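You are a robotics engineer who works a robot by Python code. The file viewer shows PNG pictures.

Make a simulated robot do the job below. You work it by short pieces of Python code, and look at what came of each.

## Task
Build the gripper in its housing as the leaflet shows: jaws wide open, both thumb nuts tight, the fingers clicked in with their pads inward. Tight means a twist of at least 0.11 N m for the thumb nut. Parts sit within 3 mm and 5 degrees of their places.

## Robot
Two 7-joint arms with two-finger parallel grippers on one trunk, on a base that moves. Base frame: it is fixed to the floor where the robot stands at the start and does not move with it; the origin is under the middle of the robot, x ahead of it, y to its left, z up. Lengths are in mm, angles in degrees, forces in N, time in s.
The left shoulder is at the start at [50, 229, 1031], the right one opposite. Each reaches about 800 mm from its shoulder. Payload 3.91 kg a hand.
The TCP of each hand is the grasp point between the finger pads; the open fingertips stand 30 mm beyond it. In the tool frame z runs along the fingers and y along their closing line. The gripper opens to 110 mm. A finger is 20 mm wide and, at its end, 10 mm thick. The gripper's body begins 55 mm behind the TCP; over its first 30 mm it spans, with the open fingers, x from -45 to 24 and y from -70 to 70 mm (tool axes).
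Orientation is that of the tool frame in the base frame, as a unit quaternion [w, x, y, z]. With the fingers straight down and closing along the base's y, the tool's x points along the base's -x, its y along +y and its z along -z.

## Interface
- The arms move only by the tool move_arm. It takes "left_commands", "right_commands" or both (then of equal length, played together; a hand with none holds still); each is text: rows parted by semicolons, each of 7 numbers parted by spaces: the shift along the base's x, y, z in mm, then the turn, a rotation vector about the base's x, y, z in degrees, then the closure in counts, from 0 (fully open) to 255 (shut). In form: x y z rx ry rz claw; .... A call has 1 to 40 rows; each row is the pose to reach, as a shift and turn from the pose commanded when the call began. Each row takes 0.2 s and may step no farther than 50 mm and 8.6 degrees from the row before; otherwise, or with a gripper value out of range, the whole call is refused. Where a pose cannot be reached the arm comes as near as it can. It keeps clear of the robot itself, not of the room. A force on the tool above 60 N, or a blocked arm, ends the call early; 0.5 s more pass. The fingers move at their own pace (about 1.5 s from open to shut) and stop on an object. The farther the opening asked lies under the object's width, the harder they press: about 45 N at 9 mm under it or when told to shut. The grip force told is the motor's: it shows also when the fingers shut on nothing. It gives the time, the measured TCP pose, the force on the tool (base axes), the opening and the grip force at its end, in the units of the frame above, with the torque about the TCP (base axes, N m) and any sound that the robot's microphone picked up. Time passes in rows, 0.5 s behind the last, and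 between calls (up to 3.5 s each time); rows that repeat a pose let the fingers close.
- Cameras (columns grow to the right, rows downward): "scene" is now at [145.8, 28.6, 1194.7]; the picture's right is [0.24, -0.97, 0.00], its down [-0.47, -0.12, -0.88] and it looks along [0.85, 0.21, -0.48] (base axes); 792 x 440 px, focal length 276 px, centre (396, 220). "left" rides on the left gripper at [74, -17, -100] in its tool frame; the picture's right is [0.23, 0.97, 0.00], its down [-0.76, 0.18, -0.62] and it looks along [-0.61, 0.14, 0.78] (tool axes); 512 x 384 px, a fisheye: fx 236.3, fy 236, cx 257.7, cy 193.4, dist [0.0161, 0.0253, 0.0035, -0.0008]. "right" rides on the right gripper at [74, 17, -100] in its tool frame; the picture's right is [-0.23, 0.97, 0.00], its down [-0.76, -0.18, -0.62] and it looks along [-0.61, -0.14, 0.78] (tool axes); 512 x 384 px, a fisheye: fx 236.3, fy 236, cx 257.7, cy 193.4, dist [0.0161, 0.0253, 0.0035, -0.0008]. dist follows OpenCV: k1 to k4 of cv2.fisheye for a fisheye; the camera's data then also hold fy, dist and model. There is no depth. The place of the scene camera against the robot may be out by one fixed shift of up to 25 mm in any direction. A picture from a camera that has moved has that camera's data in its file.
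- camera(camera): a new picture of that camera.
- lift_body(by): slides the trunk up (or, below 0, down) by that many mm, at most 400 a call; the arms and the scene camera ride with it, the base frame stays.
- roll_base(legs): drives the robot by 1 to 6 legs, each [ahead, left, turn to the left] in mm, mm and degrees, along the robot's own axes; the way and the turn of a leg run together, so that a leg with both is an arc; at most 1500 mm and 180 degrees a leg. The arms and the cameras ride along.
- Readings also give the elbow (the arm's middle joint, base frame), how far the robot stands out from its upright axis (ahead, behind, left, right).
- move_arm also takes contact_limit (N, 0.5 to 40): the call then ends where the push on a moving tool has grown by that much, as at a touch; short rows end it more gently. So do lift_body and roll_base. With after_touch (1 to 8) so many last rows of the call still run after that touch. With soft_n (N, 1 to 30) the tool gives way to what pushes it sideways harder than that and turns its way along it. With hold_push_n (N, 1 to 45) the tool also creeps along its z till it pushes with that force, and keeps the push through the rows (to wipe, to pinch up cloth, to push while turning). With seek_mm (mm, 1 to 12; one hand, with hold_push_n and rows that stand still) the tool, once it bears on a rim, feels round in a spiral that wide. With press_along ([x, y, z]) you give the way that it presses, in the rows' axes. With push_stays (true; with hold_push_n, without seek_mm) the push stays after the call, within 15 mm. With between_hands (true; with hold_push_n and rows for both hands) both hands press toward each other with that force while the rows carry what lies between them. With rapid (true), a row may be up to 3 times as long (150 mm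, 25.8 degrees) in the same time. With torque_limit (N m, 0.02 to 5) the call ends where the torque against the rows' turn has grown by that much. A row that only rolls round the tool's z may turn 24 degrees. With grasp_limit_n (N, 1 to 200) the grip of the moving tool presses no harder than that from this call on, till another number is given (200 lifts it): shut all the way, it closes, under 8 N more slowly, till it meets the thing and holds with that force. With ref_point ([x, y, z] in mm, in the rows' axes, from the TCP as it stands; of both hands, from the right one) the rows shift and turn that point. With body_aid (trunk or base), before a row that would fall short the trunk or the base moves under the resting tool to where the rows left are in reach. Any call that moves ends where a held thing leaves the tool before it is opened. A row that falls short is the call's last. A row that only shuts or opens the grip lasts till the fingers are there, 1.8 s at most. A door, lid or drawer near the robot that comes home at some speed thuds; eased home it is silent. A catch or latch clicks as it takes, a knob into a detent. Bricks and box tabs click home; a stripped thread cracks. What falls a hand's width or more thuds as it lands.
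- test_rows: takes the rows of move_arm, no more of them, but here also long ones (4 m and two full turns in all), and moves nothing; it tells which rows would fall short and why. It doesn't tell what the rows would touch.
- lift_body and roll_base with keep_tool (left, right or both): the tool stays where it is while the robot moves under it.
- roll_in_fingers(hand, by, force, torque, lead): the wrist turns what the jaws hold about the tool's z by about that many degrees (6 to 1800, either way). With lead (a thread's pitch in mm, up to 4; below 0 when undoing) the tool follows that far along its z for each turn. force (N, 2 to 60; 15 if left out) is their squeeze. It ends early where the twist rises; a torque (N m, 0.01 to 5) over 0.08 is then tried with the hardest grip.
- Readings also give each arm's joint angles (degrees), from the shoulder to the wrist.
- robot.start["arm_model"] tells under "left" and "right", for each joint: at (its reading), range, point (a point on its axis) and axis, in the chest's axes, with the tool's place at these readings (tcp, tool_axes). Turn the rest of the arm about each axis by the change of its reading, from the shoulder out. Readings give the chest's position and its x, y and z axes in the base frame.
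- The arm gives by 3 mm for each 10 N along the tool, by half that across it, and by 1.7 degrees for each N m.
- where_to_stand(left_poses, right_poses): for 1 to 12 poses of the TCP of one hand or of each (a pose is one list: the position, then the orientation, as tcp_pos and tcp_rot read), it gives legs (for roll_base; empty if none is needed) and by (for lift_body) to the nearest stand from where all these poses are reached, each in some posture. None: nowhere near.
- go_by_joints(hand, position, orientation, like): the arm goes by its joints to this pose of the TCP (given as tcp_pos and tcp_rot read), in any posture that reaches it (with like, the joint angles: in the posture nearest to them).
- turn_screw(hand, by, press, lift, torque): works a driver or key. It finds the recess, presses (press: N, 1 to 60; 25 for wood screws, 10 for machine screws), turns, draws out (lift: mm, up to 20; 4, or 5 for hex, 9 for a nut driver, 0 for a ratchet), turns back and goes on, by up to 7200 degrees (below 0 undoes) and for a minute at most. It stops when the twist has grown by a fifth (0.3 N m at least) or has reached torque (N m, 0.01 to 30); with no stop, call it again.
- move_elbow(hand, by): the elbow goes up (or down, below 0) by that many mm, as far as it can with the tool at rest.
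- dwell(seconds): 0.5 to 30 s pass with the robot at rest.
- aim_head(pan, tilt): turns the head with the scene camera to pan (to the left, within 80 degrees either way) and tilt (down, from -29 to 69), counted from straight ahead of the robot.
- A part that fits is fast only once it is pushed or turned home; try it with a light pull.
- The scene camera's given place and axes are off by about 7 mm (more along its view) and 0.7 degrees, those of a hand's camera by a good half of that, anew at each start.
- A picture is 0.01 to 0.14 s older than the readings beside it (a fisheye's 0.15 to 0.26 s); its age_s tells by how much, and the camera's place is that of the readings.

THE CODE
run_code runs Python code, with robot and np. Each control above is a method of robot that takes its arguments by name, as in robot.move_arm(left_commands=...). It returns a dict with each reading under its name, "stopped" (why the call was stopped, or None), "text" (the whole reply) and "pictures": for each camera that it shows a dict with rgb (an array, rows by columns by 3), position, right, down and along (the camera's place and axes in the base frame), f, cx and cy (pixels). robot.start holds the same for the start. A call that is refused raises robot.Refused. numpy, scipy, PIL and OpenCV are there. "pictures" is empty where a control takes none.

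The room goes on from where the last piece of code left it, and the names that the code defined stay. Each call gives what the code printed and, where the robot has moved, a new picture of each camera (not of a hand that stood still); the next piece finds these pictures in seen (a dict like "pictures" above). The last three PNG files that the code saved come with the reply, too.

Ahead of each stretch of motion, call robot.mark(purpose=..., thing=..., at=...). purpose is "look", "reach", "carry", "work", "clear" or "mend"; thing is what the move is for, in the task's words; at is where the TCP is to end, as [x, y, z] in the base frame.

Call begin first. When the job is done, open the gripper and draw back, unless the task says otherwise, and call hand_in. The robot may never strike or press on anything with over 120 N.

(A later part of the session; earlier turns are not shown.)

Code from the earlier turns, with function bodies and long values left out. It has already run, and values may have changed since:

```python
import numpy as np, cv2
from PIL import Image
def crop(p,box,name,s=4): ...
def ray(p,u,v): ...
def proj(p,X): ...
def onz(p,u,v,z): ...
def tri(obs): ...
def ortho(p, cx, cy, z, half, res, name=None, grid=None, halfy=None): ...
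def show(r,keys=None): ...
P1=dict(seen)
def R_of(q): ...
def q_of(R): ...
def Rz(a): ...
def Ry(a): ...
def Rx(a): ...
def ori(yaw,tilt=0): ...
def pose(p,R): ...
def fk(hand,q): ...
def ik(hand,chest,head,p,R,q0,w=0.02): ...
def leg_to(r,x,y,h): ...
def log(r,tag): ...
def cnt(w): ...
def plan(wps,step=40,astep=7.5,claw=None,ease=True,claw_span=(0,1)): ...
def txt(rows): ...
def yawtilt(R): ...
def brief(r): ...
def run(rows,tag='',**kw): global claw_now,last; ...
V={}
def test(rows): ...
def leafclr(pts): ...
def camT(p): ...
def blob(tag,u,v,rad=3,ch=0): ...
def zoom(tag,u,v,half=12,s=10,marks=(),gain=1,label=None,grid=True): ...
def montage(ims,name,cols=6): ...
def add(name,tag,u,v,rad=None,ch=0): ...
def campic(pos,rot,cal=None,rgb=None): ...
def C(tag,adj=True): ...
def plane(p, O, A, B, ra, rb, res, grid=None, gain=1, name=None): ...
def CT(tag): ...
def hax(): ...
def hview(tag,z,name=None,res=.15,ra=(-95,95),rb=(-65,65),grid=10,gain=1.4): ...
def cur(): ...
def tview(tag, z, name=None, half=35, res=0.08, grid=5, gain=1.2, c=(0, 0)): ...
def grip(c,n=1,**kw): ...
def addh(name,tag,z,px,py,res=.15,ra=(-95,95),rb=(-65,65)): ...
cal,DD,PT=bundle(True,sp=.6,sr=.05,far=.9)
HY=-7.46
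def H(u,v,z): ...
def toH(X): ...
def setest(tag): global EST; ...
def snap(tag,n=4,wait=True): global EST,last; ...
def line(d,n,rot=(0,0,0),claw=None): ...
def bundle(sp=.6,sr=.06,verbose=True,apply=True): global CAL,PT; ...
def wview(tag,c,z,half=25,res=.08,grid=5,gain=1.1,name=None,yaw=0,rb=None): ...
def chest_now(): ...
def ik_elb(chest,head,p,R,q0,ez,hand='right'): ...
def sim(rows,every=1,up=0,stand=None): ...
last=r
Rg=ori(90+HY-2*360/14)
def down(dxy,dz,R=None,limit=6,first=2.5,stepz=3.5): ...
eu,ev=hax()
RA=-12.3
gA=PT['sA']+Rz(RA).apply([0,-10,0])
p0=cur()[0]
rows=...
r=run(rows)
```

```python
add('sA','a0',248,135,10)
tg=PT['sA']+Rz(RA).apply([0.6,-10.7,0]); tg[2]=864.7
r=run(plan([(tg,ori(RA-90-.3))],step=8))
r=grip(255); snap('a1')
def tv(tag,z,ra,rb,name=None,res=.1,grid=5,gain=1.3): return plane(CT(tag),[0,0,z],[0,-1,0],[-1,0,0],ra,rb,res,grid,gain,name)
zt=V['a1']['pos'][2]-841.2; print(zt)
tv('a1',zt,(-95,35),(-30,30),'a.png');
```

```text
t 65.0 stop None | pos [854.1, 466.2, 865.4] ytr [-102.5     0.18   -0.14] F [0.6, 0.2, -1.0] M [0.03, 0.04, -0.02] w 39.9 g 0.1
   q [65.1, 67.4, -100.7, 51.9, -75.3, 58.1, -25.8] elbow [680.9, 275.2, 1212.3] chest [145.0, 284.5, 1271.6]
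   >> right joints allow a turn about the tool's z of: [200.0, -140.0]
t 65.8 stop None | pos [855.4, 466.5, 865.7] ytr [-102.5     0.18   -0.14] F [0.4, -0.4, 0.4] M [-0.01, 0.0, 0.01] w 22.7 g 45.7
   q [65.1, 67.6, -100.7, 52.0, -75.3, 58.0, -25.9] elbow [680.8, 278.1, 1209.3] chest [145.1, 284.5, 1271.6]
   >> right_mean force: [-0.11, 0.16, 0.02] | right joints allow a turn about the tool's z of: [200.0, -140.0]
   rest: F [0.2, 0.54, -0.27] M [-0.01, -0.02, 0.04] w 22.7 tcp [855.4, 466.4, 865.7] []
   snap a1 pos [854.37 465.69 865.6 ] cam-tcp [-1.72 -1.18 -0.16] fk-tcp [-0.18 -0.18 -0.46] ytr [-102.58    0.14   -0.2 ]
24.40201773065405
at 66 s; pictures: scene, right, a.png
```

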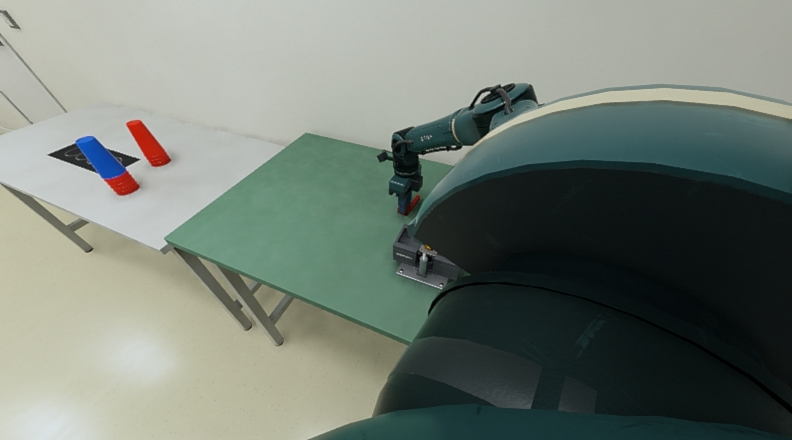

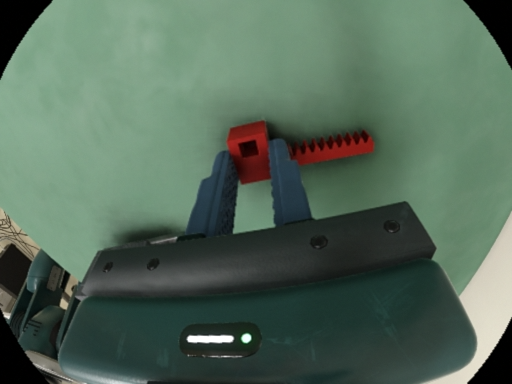

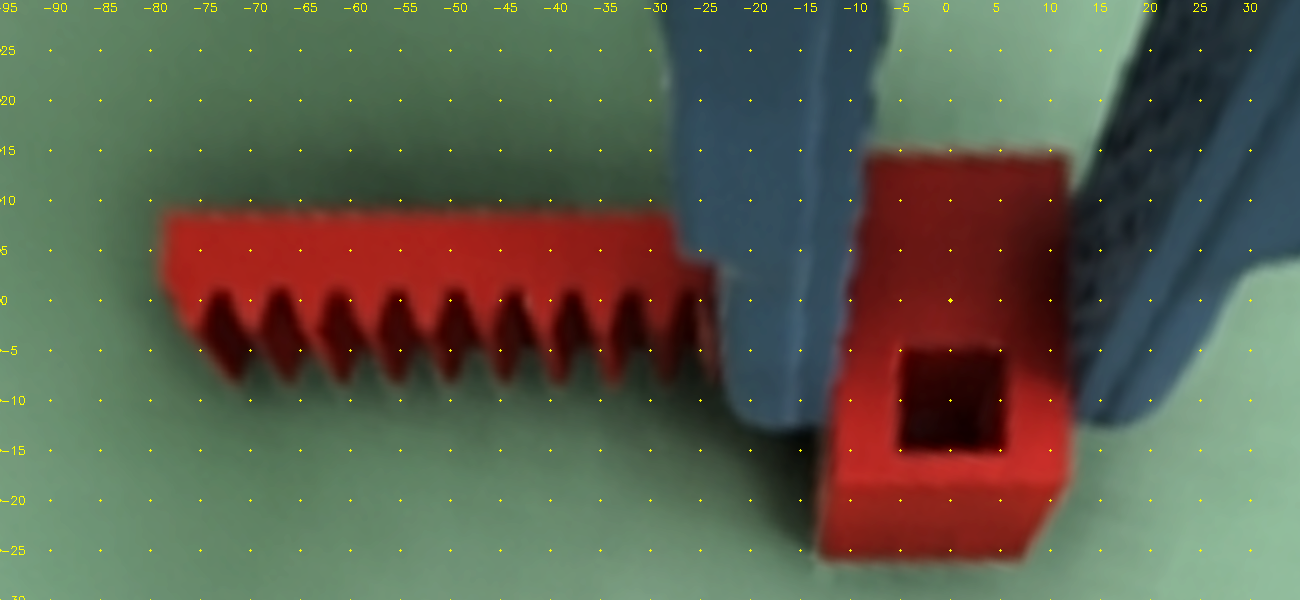

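```python
Rr=ori(HY)
tA=H(10.2,-61.0,949)
robot.mark(purpose='carry',thing='first rack (jaw)',at=[float(tA[0]),float(tA[1]),930])
p0=cur()[0]
rows=plan([([p0[0]-8,p0[1]-8,925],ori(-92)),([775,385,988],ori(-48)),(tA+[6,6,32],ori(-11)),(tA,Rr)],step=40,astep=8.4)
test(rows); sim(rows,3)
r=run(rows); snap('a2')
tv('a2',24.4,(-95,35),(-45,35),'a.png'); hview('a2',898,'b.png');
```

```text
every row is in reach
0 [853. 464. 886.] [  68.   71. -101.   57.  -78.   60.  -26.] err 0.0 elb [ 684.  263. 1223.] clr 148
3 [827. 438. 958.] [ 76.  84. -98.  77. -86.  69. -40.] err 0.0 elb [ 683.  198. 1257.] clr 157
6 [784. 394. 987.] [ 77.  97. -96.  96. -90.  71. -58.] err 0.0 elb [ 664.  135. 1273.] clr 156
9 [730. 341. 986.] [ 75. 109. -98. 112. -94.  68. -77.] err 0.0 elb [ 633.   80. 1290.] clr 143
12 [691. 304. 962.] [  72.  115. -104.  120.  -99.   61.  -94.] err 0.0 elb [ 613.   55. 1302.] clr 118
13 [689. 302. 949.] [  72.  114. -106.  120. -100.   58.  -95.] err 0.0 elb [ 617.   59. 1300.] clr 110
t 69.5 stop None | pos [688.7, 302.6, 949.3] ytr [-7.57 -0.13  0.22] F [-0.2, 0.1, -0.9] M [0.01, 0.02, 0.03] w 22.7 g 44.5
   q [74.5, 114.1, -108.2, 119.0, -100.9, 58.6, -95.1] elbow [615.1, 55.2, 1300.0] chest [145.2, 283.3, 1274.0]
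   >> right joints allow a turn about the tool's z of: [270.0, -70.0]
   rest: F [-0.19, -0.22, -0.27] M [0.02, -0.03, 0.0] w 22.7 tcp [688.7, 302.6, 949.5] []
   snap a2 pos [690.57 301.73 949.27] cam-tcp [ 3.12 -1.45 -0.38] fk-tcp [ 1.25 -1.07 -0.88] ytr [-7.66 -0.01  0.26]
at 70 s; pictures: scene, right, a.png, b.png
```

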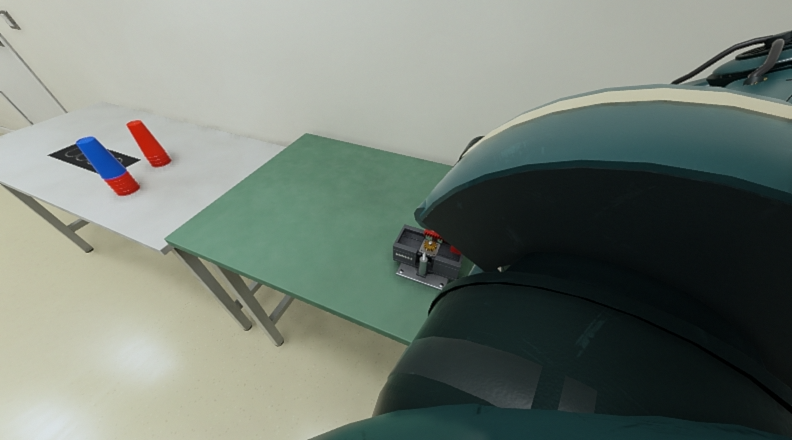

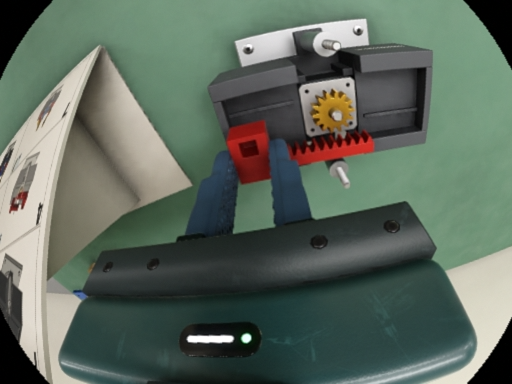

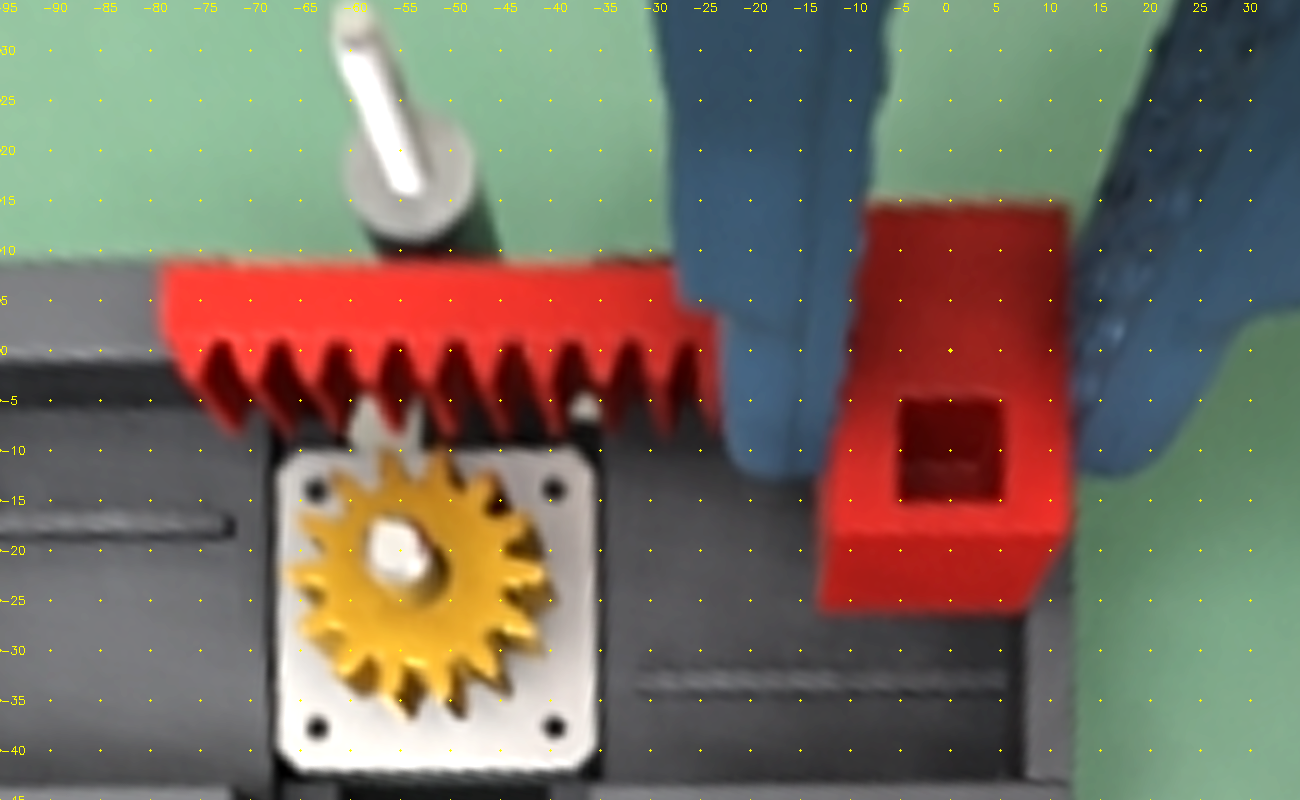

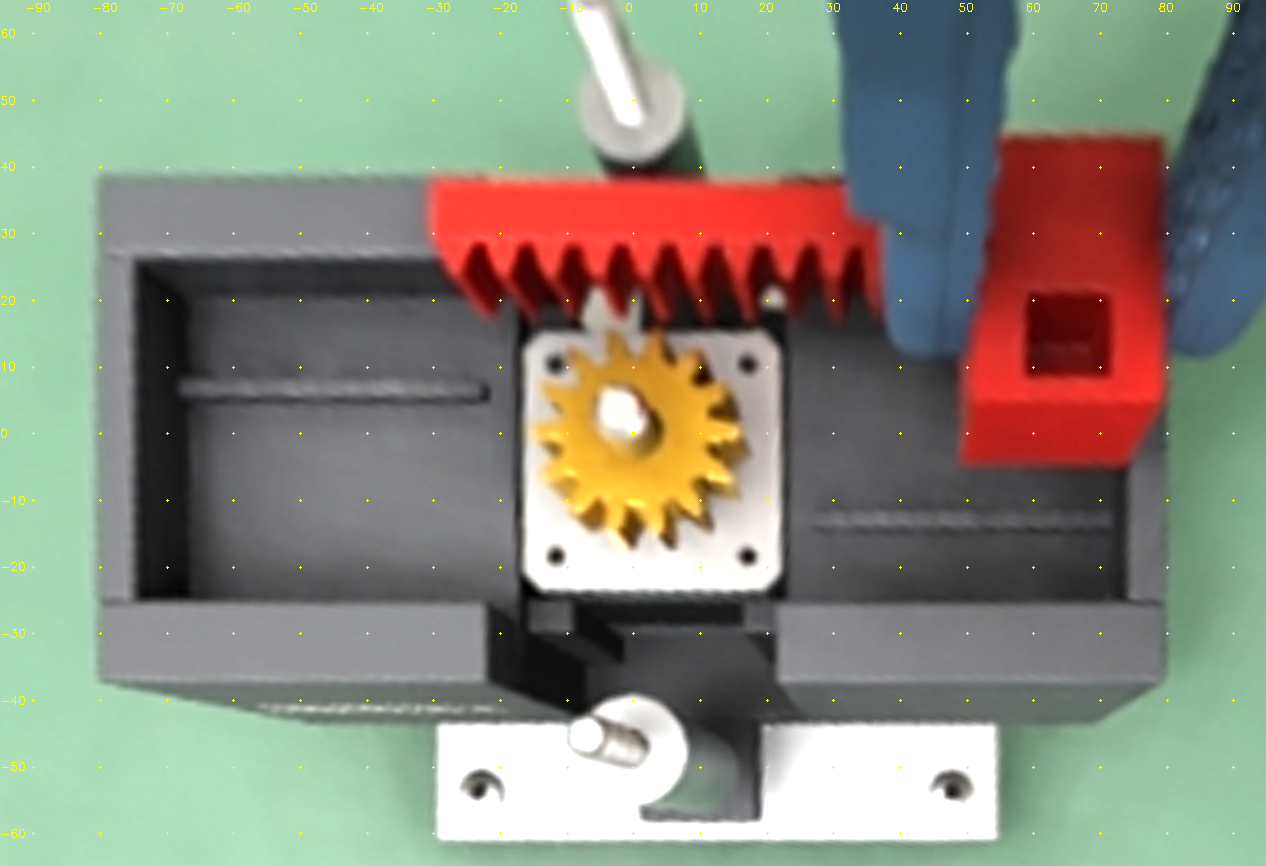

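```python
for n,(px,py) in dict(cMM=(1167,680),iMM=(776,680),cPP=(97,175),iMP=(486,682),cMP=(98,682),postN=(632,750),postF=(632,110),tipN=(587,736),scrMP=(480,786),scrMM=(952,786)).items(): addh(n,'a2',898,px,py)
for n in ['kPM','kMP','kMM','kPP']: add(n,'a2',*proj(C('a2'),PT[n]),3.)
print(onz(C('a2'),101,44,821),onz(C('a2'),192,185,821))
r=down(-.9*eu-.25*ev,22,Rr,4)
snap('a3'); hview('a3',897,'b.png');
```

```text
[555.75 189.87 821.  ] [748.78 195.84 821.  ]
t 72.1 stop stopped in row 8 (right hand): the force on the tool changed by as much as was asked; the commanded pose now lies on the row's line, as far along as the tool got | pos [688.0, 301.5, 933.4] ytr [-7.11  0.13 -0.22] F [0.3, -0.2, 1.0] M [0.01, -0.02, -0.03] w 22.7 g 45.6
   q [73.0, 111.9, -110.1, 117.8, -102.5, 55.8, -93.6] elbow [625.8, 65.8, 1295.6] chest [145.3, 284.2, 1274.1]
   >> right joints allow a turn about the tool's z of: [270.0, -80.0] | stopped in row 8 (right hand): the force on the tool changed by as much as was asked; the commanded pose now lies on the row's line, as far along as the tool got
   rest: F [-0.12, -0.37, 0.41] M [0.03, -0.02, 0.01] w 22.7 tcp [688.1, 301.5, 933.4] []
   snap a3 pos [688.97 301.8  932.41] cam-tcp [ 1.44  0.5  -1.64] fk-tcp [ 1.01  1.1  -0.36] ytr [-7.1   0.05 -0.32]
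at 73 s; pictures: scene, right, b.png
```

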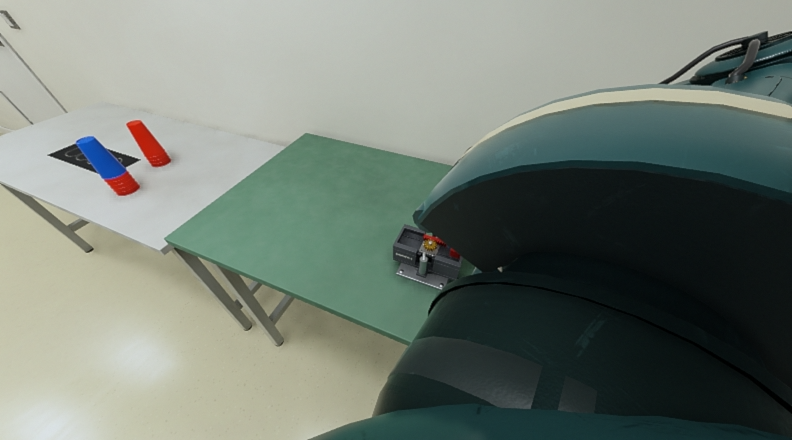

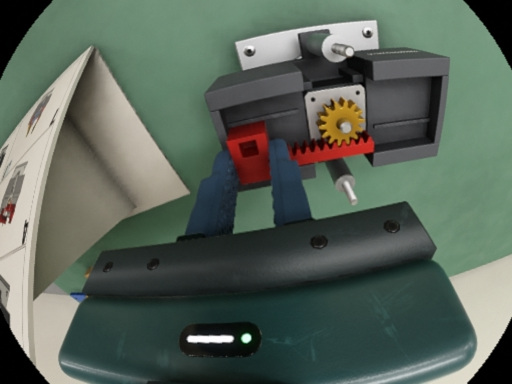

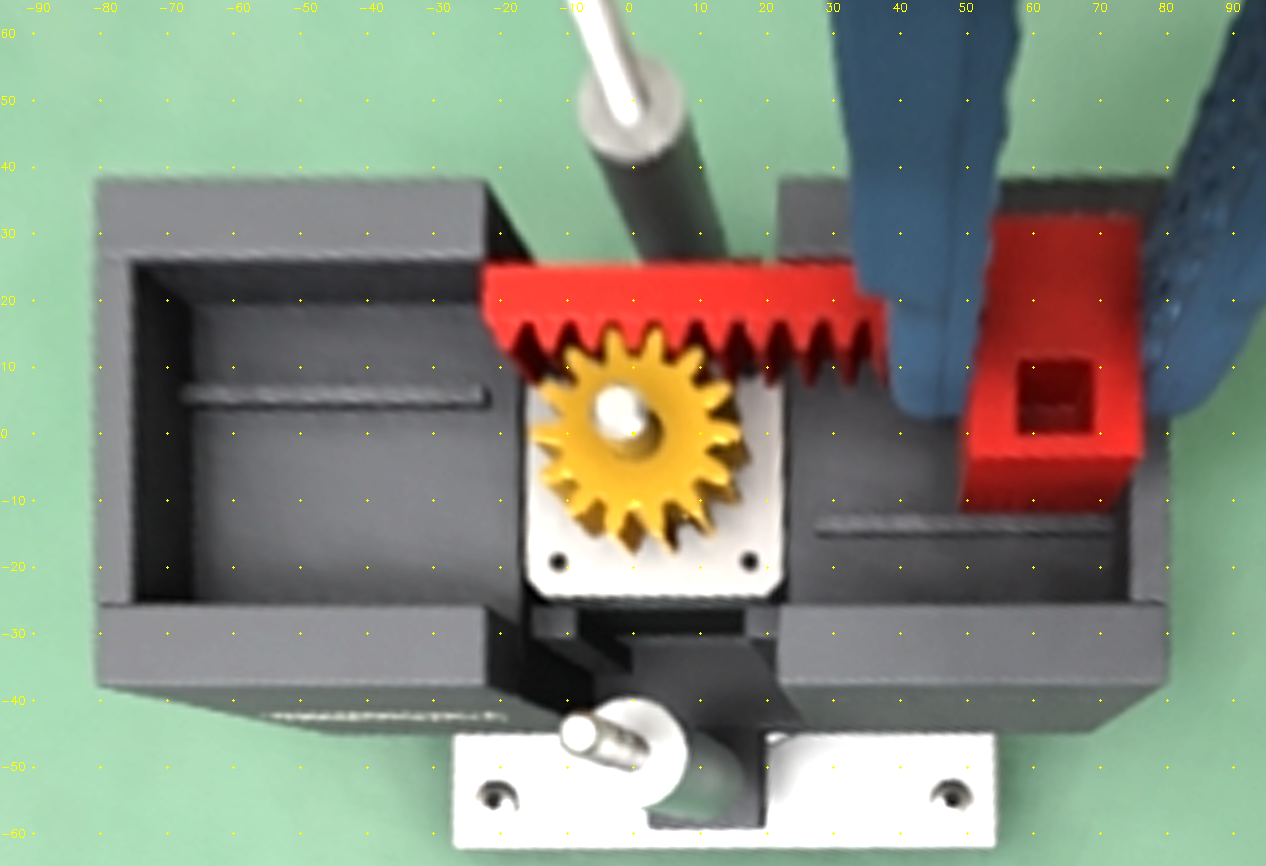

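```python
rows=np.vstack([line([0,0,.3],2),line([0,0,-5],3)]); rows[:,:3]+=.7*eu; rows[:,3:6]=[0,0,-.45]
r=run(rows,contact_limit=5)
snap('a4'); hview('a4',897,'b.png');
```

```text
t 74.2 stop stopped in row 5 (right hand): the force on the tool changed by as much as was asked; the commanded pose now lies on the row's line, as far along as the tool got | pos [688.0, 301.6, 933.4] ytr [-7.57  0.13 -0.22] F [-0.2, -0.2, 0.4] M [0.02, -0.02, 0.03] w 22.7 g 45.1
   q [72.9, 111.8, -109.9, 117.9, -102.4, 55.7, -93.1] elbow [624.9, 67.3, 1295.4] chest [145.4, 284.2, 1274.1]
   >> right joints allow a turn about the tool's z of: [270.0, -80.0] | stopped in row 5 (right hand): the force on the tool changed by as much as was asked; the commanded pose now lies on the row's line, as far along as the tool got
   rest: F [-0.02, 0.07, 0.56] M [-0.03, 0.0, -0.01] w 22.7 tcp [688.0, 301.6, 933.4] []
   snap a4 pos [689.38 301.04 932.71] cam-tcp [ 2.3  -0.94 -1.16] fk-tcp [ 1.01  1.85 -0.2 ] ytr [-7.61  0.21 -0.25]
at 75 s; pictures: scene, b.png
```

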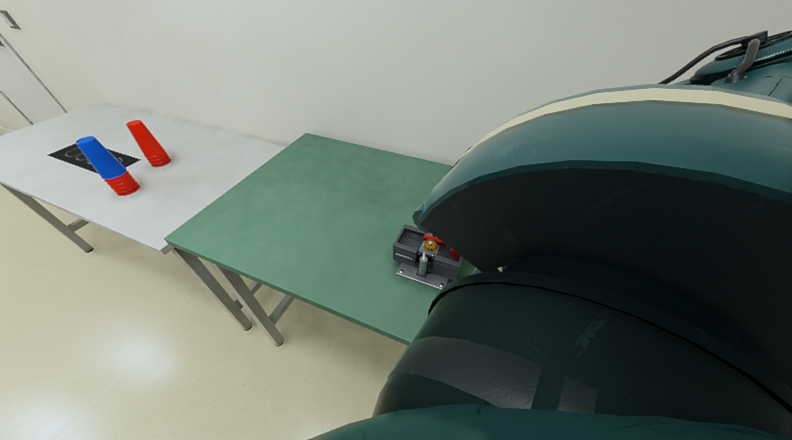

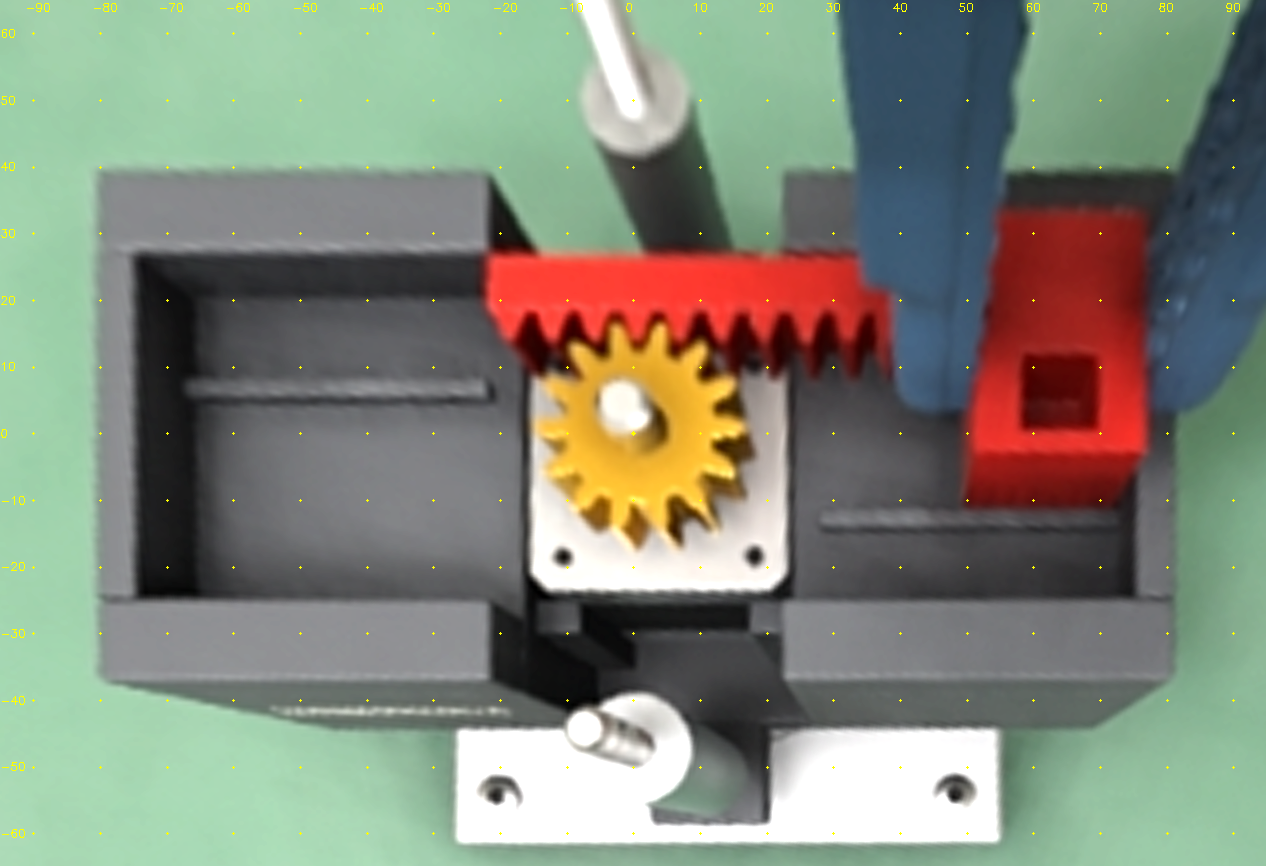

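```python
robot.mark(purpose='work',thing='first rack (jaw)',at=[float(tA[0]),float(tA[1]),931])
r=run(line([0,0,0],8),hold_push_n=7,push_stays=True)
snap('a5'); hview('a5',897,'b.png'); tv('a5',24.4,(-95,35),(-45,35),'a.png');
```

```text
t 76.5 stop None | pos [688.0, 301.6, 933.4] ytr [-7.57  0.12 -0.11] F [-0.3, -1.4, 4.9] M [-0.01, -0.01, -0.03] w 22.7 g 45.2
   q [72.7, 111.8, -109.9, 117.8, -102.4, 55.6, -93.1] elbow [625.4, 68.4, 1295.1] chest [145.1, 284.1, 1274.1]
   >> right_mean force: [-0.07, -1.22, 6.38] | right_still pressing with: 7 | right joints allow a turn about the tool's z of: [270.0, -80.0]
   rest: F [-0.32, -1.12, 5.99] M [-0.02, 0.0, 0.03] w 22.7 tcp [688.0, 301.6, 933.4] []
   snap a5 pos [689.37 301.06 932.66] cam-tcp [ 2.28 -0.89 -1.24] fk-tcp [ 0.48  1.49 -1.  ] ytr [-7.65  0.31 -0.18]
at 77 s; pictures: scene, b.png, a.png
```

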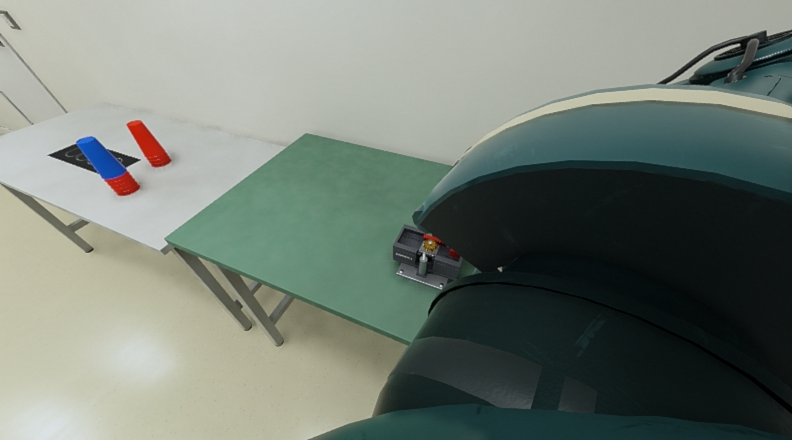

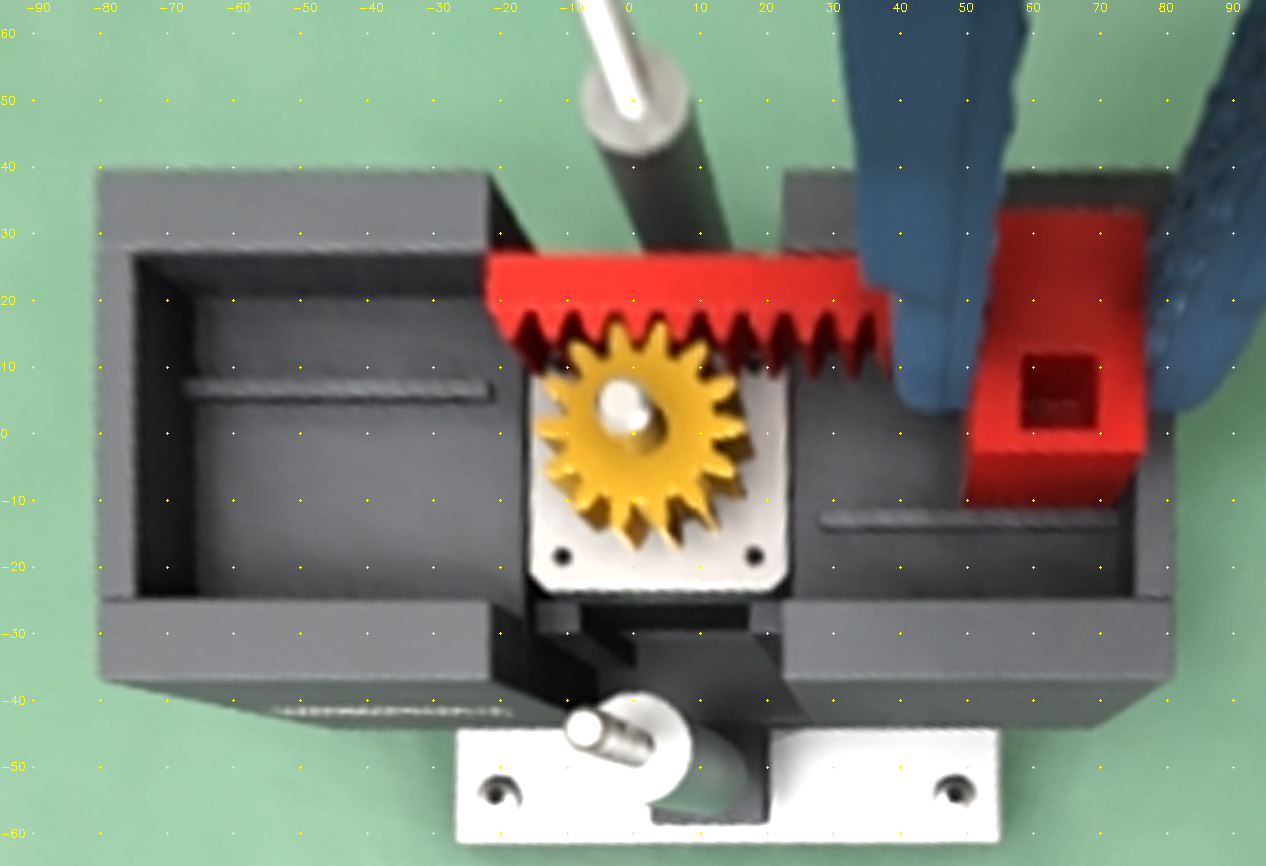

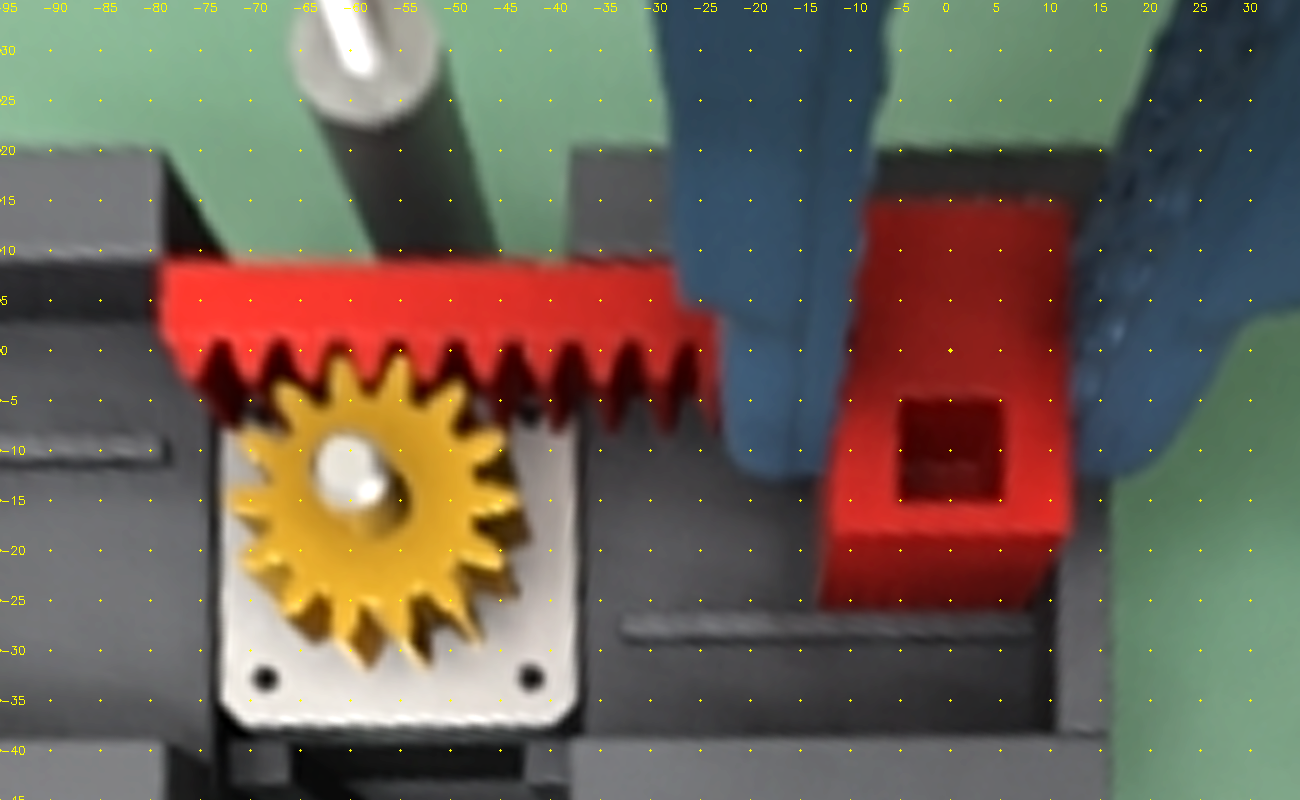

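```python
robot.mark(purpose='clear',thing='first rack (jaw)',at=[700,310,1000])
r=grip(cnt(32))
p0=cur()[0]
r=run(plan([(p0+[0,1,30],Rr),(p0+[25,25,70],ori(-10))],step=35,claw=cnt(40),claw_span=(.5,1))); snap('a6')
sc=P1['scene']
print('legs',onz(sc,513,370,0),onz(sc,552,358,0))
print('bar',onz(C('far1'),173,228,825),'nut2',onz(C('far1'),200,236.5,833))
hview('a6',897,'a.png')
Image.fromarray(np.vstack([cv2.resize(V['g0']['pic']['rgb'][:60,270:500],None,fx=5,fy=5,interpolation=cv2.INTER_CUBIC),cv2.resize(P1['left']['rgb'][:50,100:330],None,fx=5,fy=5,interpolation=cv2.INTER_CUBIC)])).save('b.png')
Image.fromarray(zoom('a1',55,290,80,6,gain=1.8,grid=False)).save('c.png')
```

```text
t 77.7 stop None | pos [688.1, 302.4, 930.0] ytr [-7.68 -0.09 -0.35] F [0.3, 0.9, 0.2] M [-0.03, -0.04, 0.0] w 31.5 g 0.0
   q [72.5, 111.5, -110.1, 117.5, -102.3, 55.3, -93.1] elbow [625.5, 68.4, 1296.4] chest [145.3, 284.9, 1273.0]
   >> right_mean force: [-0.16, -0.57, 2.22] | right joints allow a turn about the tool's z of: [270.0, -80.0]
t 78.8 stop None | pos [713.8, 328.3, 999.4] ytr [-9.87 -0.13  0.22] F [0.6, -0.1, 0.3] M [-0.03, 0.0, 0.01] w 40.3 g 0.0
   q [74.1, 112.9, -96.1, 116.5, -93.6, 68.5, -95.8] elbow [619.3, 62.5, 1300.2] chest [145.5, 284.9, 1273.1]
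   >> right joints allow a turn about the tool's z of: [260.0, -70.0]
   rest: F [0.13, 0.05, 0.25] M [0.01, -0.03, 0.0] w 40.3 tcp [713.8, 328.3, 999.0] []
   snap a6 pos [714.67 327.3  998.66] cam-tcp [ 1.46 -1.67 -0.56] fk-tcp [ 1.05  0.4  -0.76] ytr [-9.91 -0.16  0.21]
legs [ 453.07 -236.26    0.  ] [ 428.54 -431.09    0.  ]
bar [ 947.16 -264.38  825.  ] nut2 [1016.65 -178.79  833.  ]
at 79 s; pictures: scene, right, a.png, b.png, c.png
```

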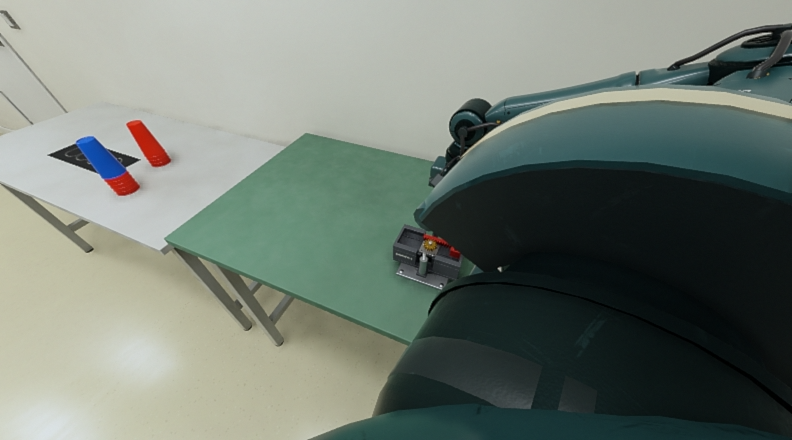

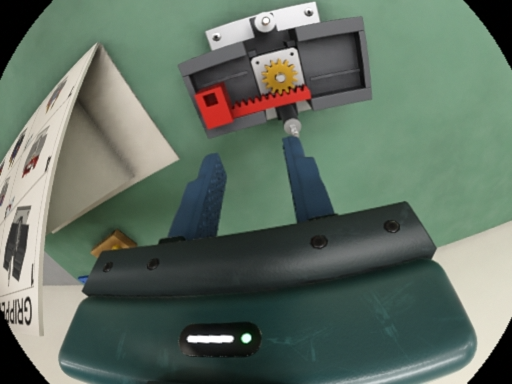

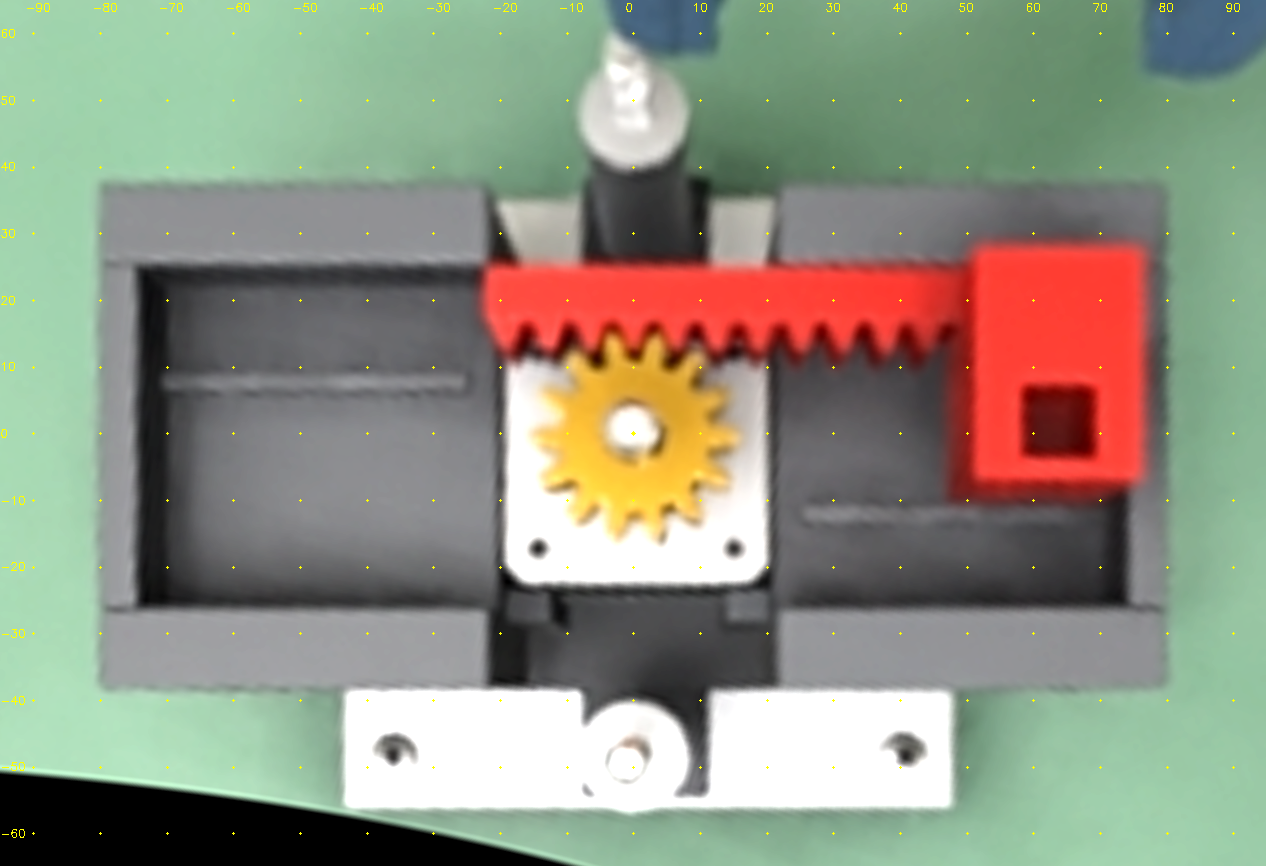

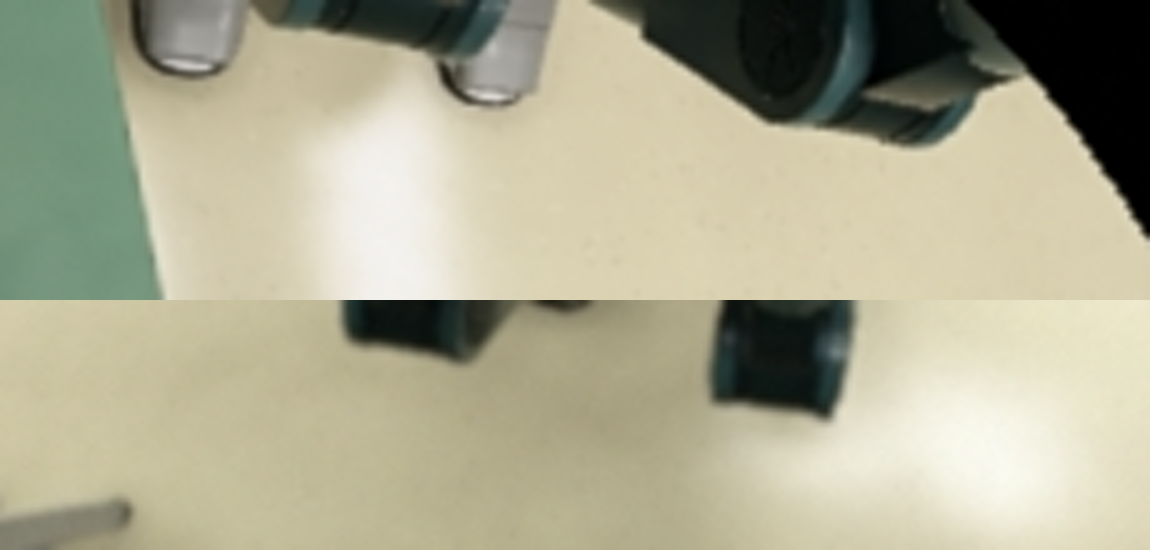

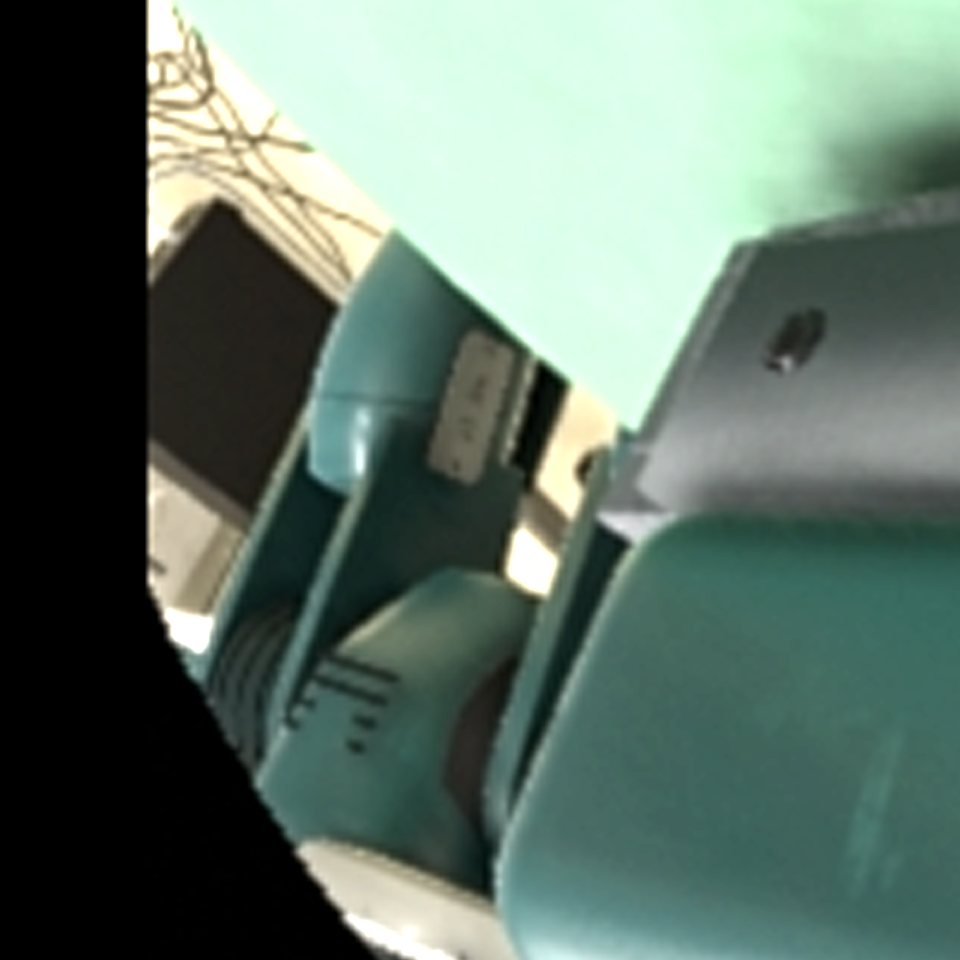

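```python
for n,(px,py) in dict(cMM=(1167,687),cPM=(1168,184),iPM=(778,185),iPP=(487,184),iMM=(776,687),cPP=(100,184),iMP=(487,688),cMP=(99,688),postN=(632,755),postF=(633,115),tipN=(626,763),scrMP=(393,752),scrMM=(905,752)).items(): addh(n,'a6',897,px,py)
print('leaf TL',tri([(C('a6'),42,337),(C('far1'),269.5,189.5),(C('far0'),466.7,255.5)]))
wview('m1',PT['sB'],841,45,.12,5,1.2,'a.png',-112,(-25,90))
robot.mark(purpose='reach',thing='second rack (jaw)',at=[1020,119,865])
r=run(plan([([885,385,1000],ori(-22))],step=48))
r=robot.roll_base(legs=[leg_to(last,257,10,70.5)]); last=r; brief(r); print(r['robot x, y, heading']); snap('b0')
```

```text
leaf TL (array([ 707.08,  195.98, 1085.26]), [1.1825344775416657, 1.0549271377102838, 0.9548077216767994])
t 80.9 stop None | pos [884.1, 385.7, 1001.1] ytr [-22.01  -0.     0.  ] F [-0.8, -0.1, -0.3] M [-0.02, 0.01, -0.02] w 40.3 g 0.1
   q [76.1, 88.1, -91.9, 67.4, -84.2, 75.2, -108.9] elbow [679.4, 178.1, 1265.4] chest [144.8, 283.9, 1273.2]
   >> right joints allow a turn about the tool's z of: [280.0, -60.0]
t 83.5 stop None | pos [992.3, 107.7, 999.6] ytr [-22.26   0.09   0.13] F [-0.5, -0.5, 0.0] M [-0.03, -0.03, 0.02] w 40.3 g 0.0
   q [76.1, 88.2, -91.9, 67.6, -84.3, 75.1, -108.8] elbow [785.3, -96.5, 1266.0] chest [252.5, 8.5, 1273.3]
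[254.4, 3.9, 70.3]
   rest: F [-0.17, 0.07, 0.04] M [-0.02, 0.01, -0.01] w 40.3 tcp [992.3, 107.6, 999.7] []
   snap b0 pos [ 992.87  107.66 1000.9 ] cam-tcp [0.96 0.11 2.  ] fk-tcp [-0.45 -0.07  1.39] ytr [-22.27   0.1    0.09]
at 84 s; pictures: scene, right, left, a.png
```

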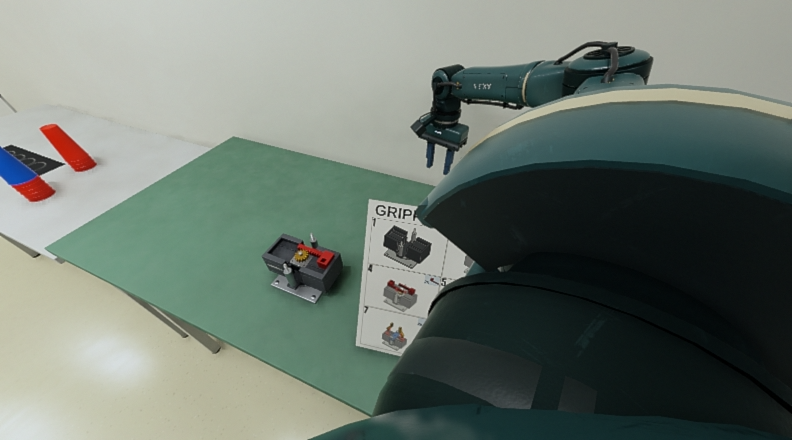

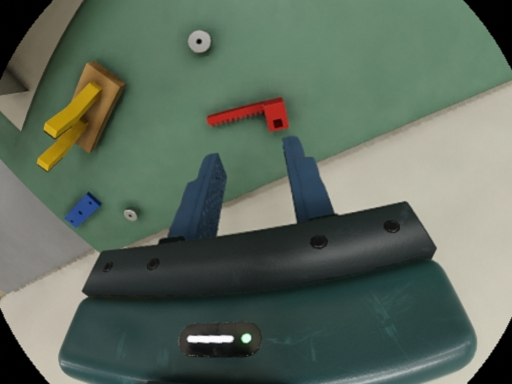

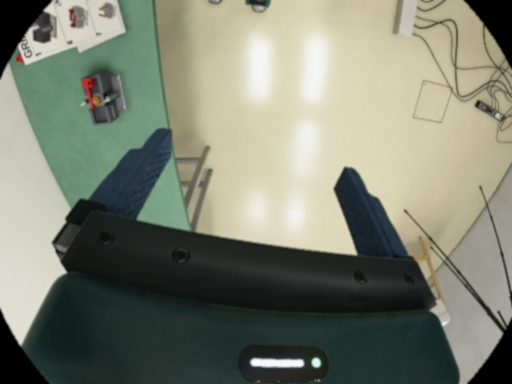

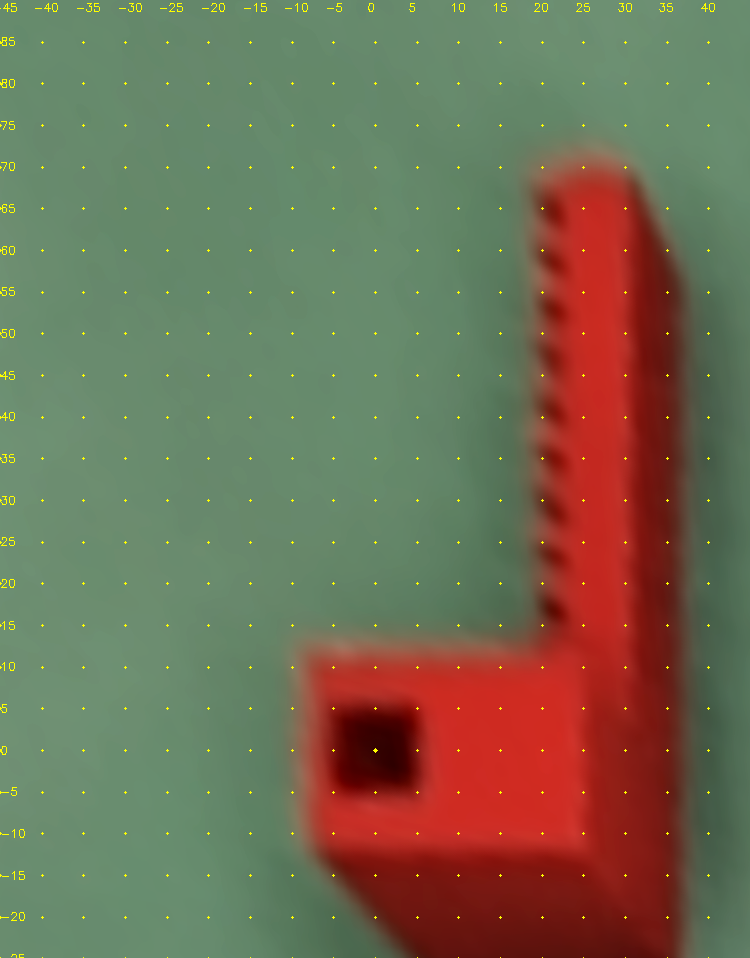

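```python
LEAF=np.array([[556,190,820],[576,-240,820],[727,-234,1085],[707,196,1085]],float)
_g=np.array([(LEAF[0]*(1-a)+LEAF[1]*a)*(1-b)+(LEAF[3]*(1-a)+LEAF[2]*a)*b for a in np.linspace(0,1,44) for b in np.linspace(0,1,31)])
add('sB','b0',277.5,123,6); add('nut1','b0',199,41,4); add('nut2','b0',130,214.5,2.2); add('nut2','far1',200,236,1.4)
bundle(verbose=False); setest('b0'); print(PT['sB'],PT['nut1'],PT['nut2'],V['b0']['d'])
wview('b0',PT['sB'],841,45,.12,5,1.2,'a.png',-111.3,(-25,90))
RB=-111.3
gB=PT['sB']+Rz(RB).apply([0,-10,0]); gB[2]=865
rows=plan([(gB+[-3,-1,60],ori(RB+90)),(gB,ori(RB+90))],step=35); test(rows); sim(rows)
Image.fromarray(zoom('b0',85,145,90,6,gain=1.3,grid=False)).save('b.png')
```

```text
cost 93.5 cal [-0.87  3.67 -1.73 -0.21  0.3   0.52] sd [0.33 0.19 1.07 0.05 0.06 0.06] fp [-0.36  0.93  0.17]
[1029.78  114.63  841.15] [900.53 101.12 833.71] [1013.21 -173.16  839.74] [ 0.07  0.18  0.25 -0.02 -0.01  0.  ]
every row is in reach
0 [1000.  111.  986.] [  75.   86.  -93.   63.  -83.   73. -111.] err 0.0 elb [ 788.  -86. 1261.] clr 178
1 [1011.  115.  958.] [  71.   81.  -94.   56.  -79.   69. -115.] err 0.0 elb [ 792.  -64. 1250.] clr 170
2 [1017.  117.  929.] [  67.   77.  -95.   49.  -75.   66. -119.] err 0.0 elb [ 792.  -44. 1236.] clr 159
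3 [1019.  118.  898.] [  62.   72.  -95.   43.  -71.   63. -122.] err 0.0 elb [ 791.  -27. 1219.] clr 145
4 [1020.  118.  876.] [  58.   69.  -94.   37.  -68.   61. -125.] err 0.0 elb [ 787.  -12. 1204.] clr 131
5 [1020.  118.  865.] [  57.   67.  -94.   34.  -67.   61. -127.] err 0.0 elb [ 785.   -5. 1195.] clr 124
at 84 s; pictures: scene, a.png, b.png
```

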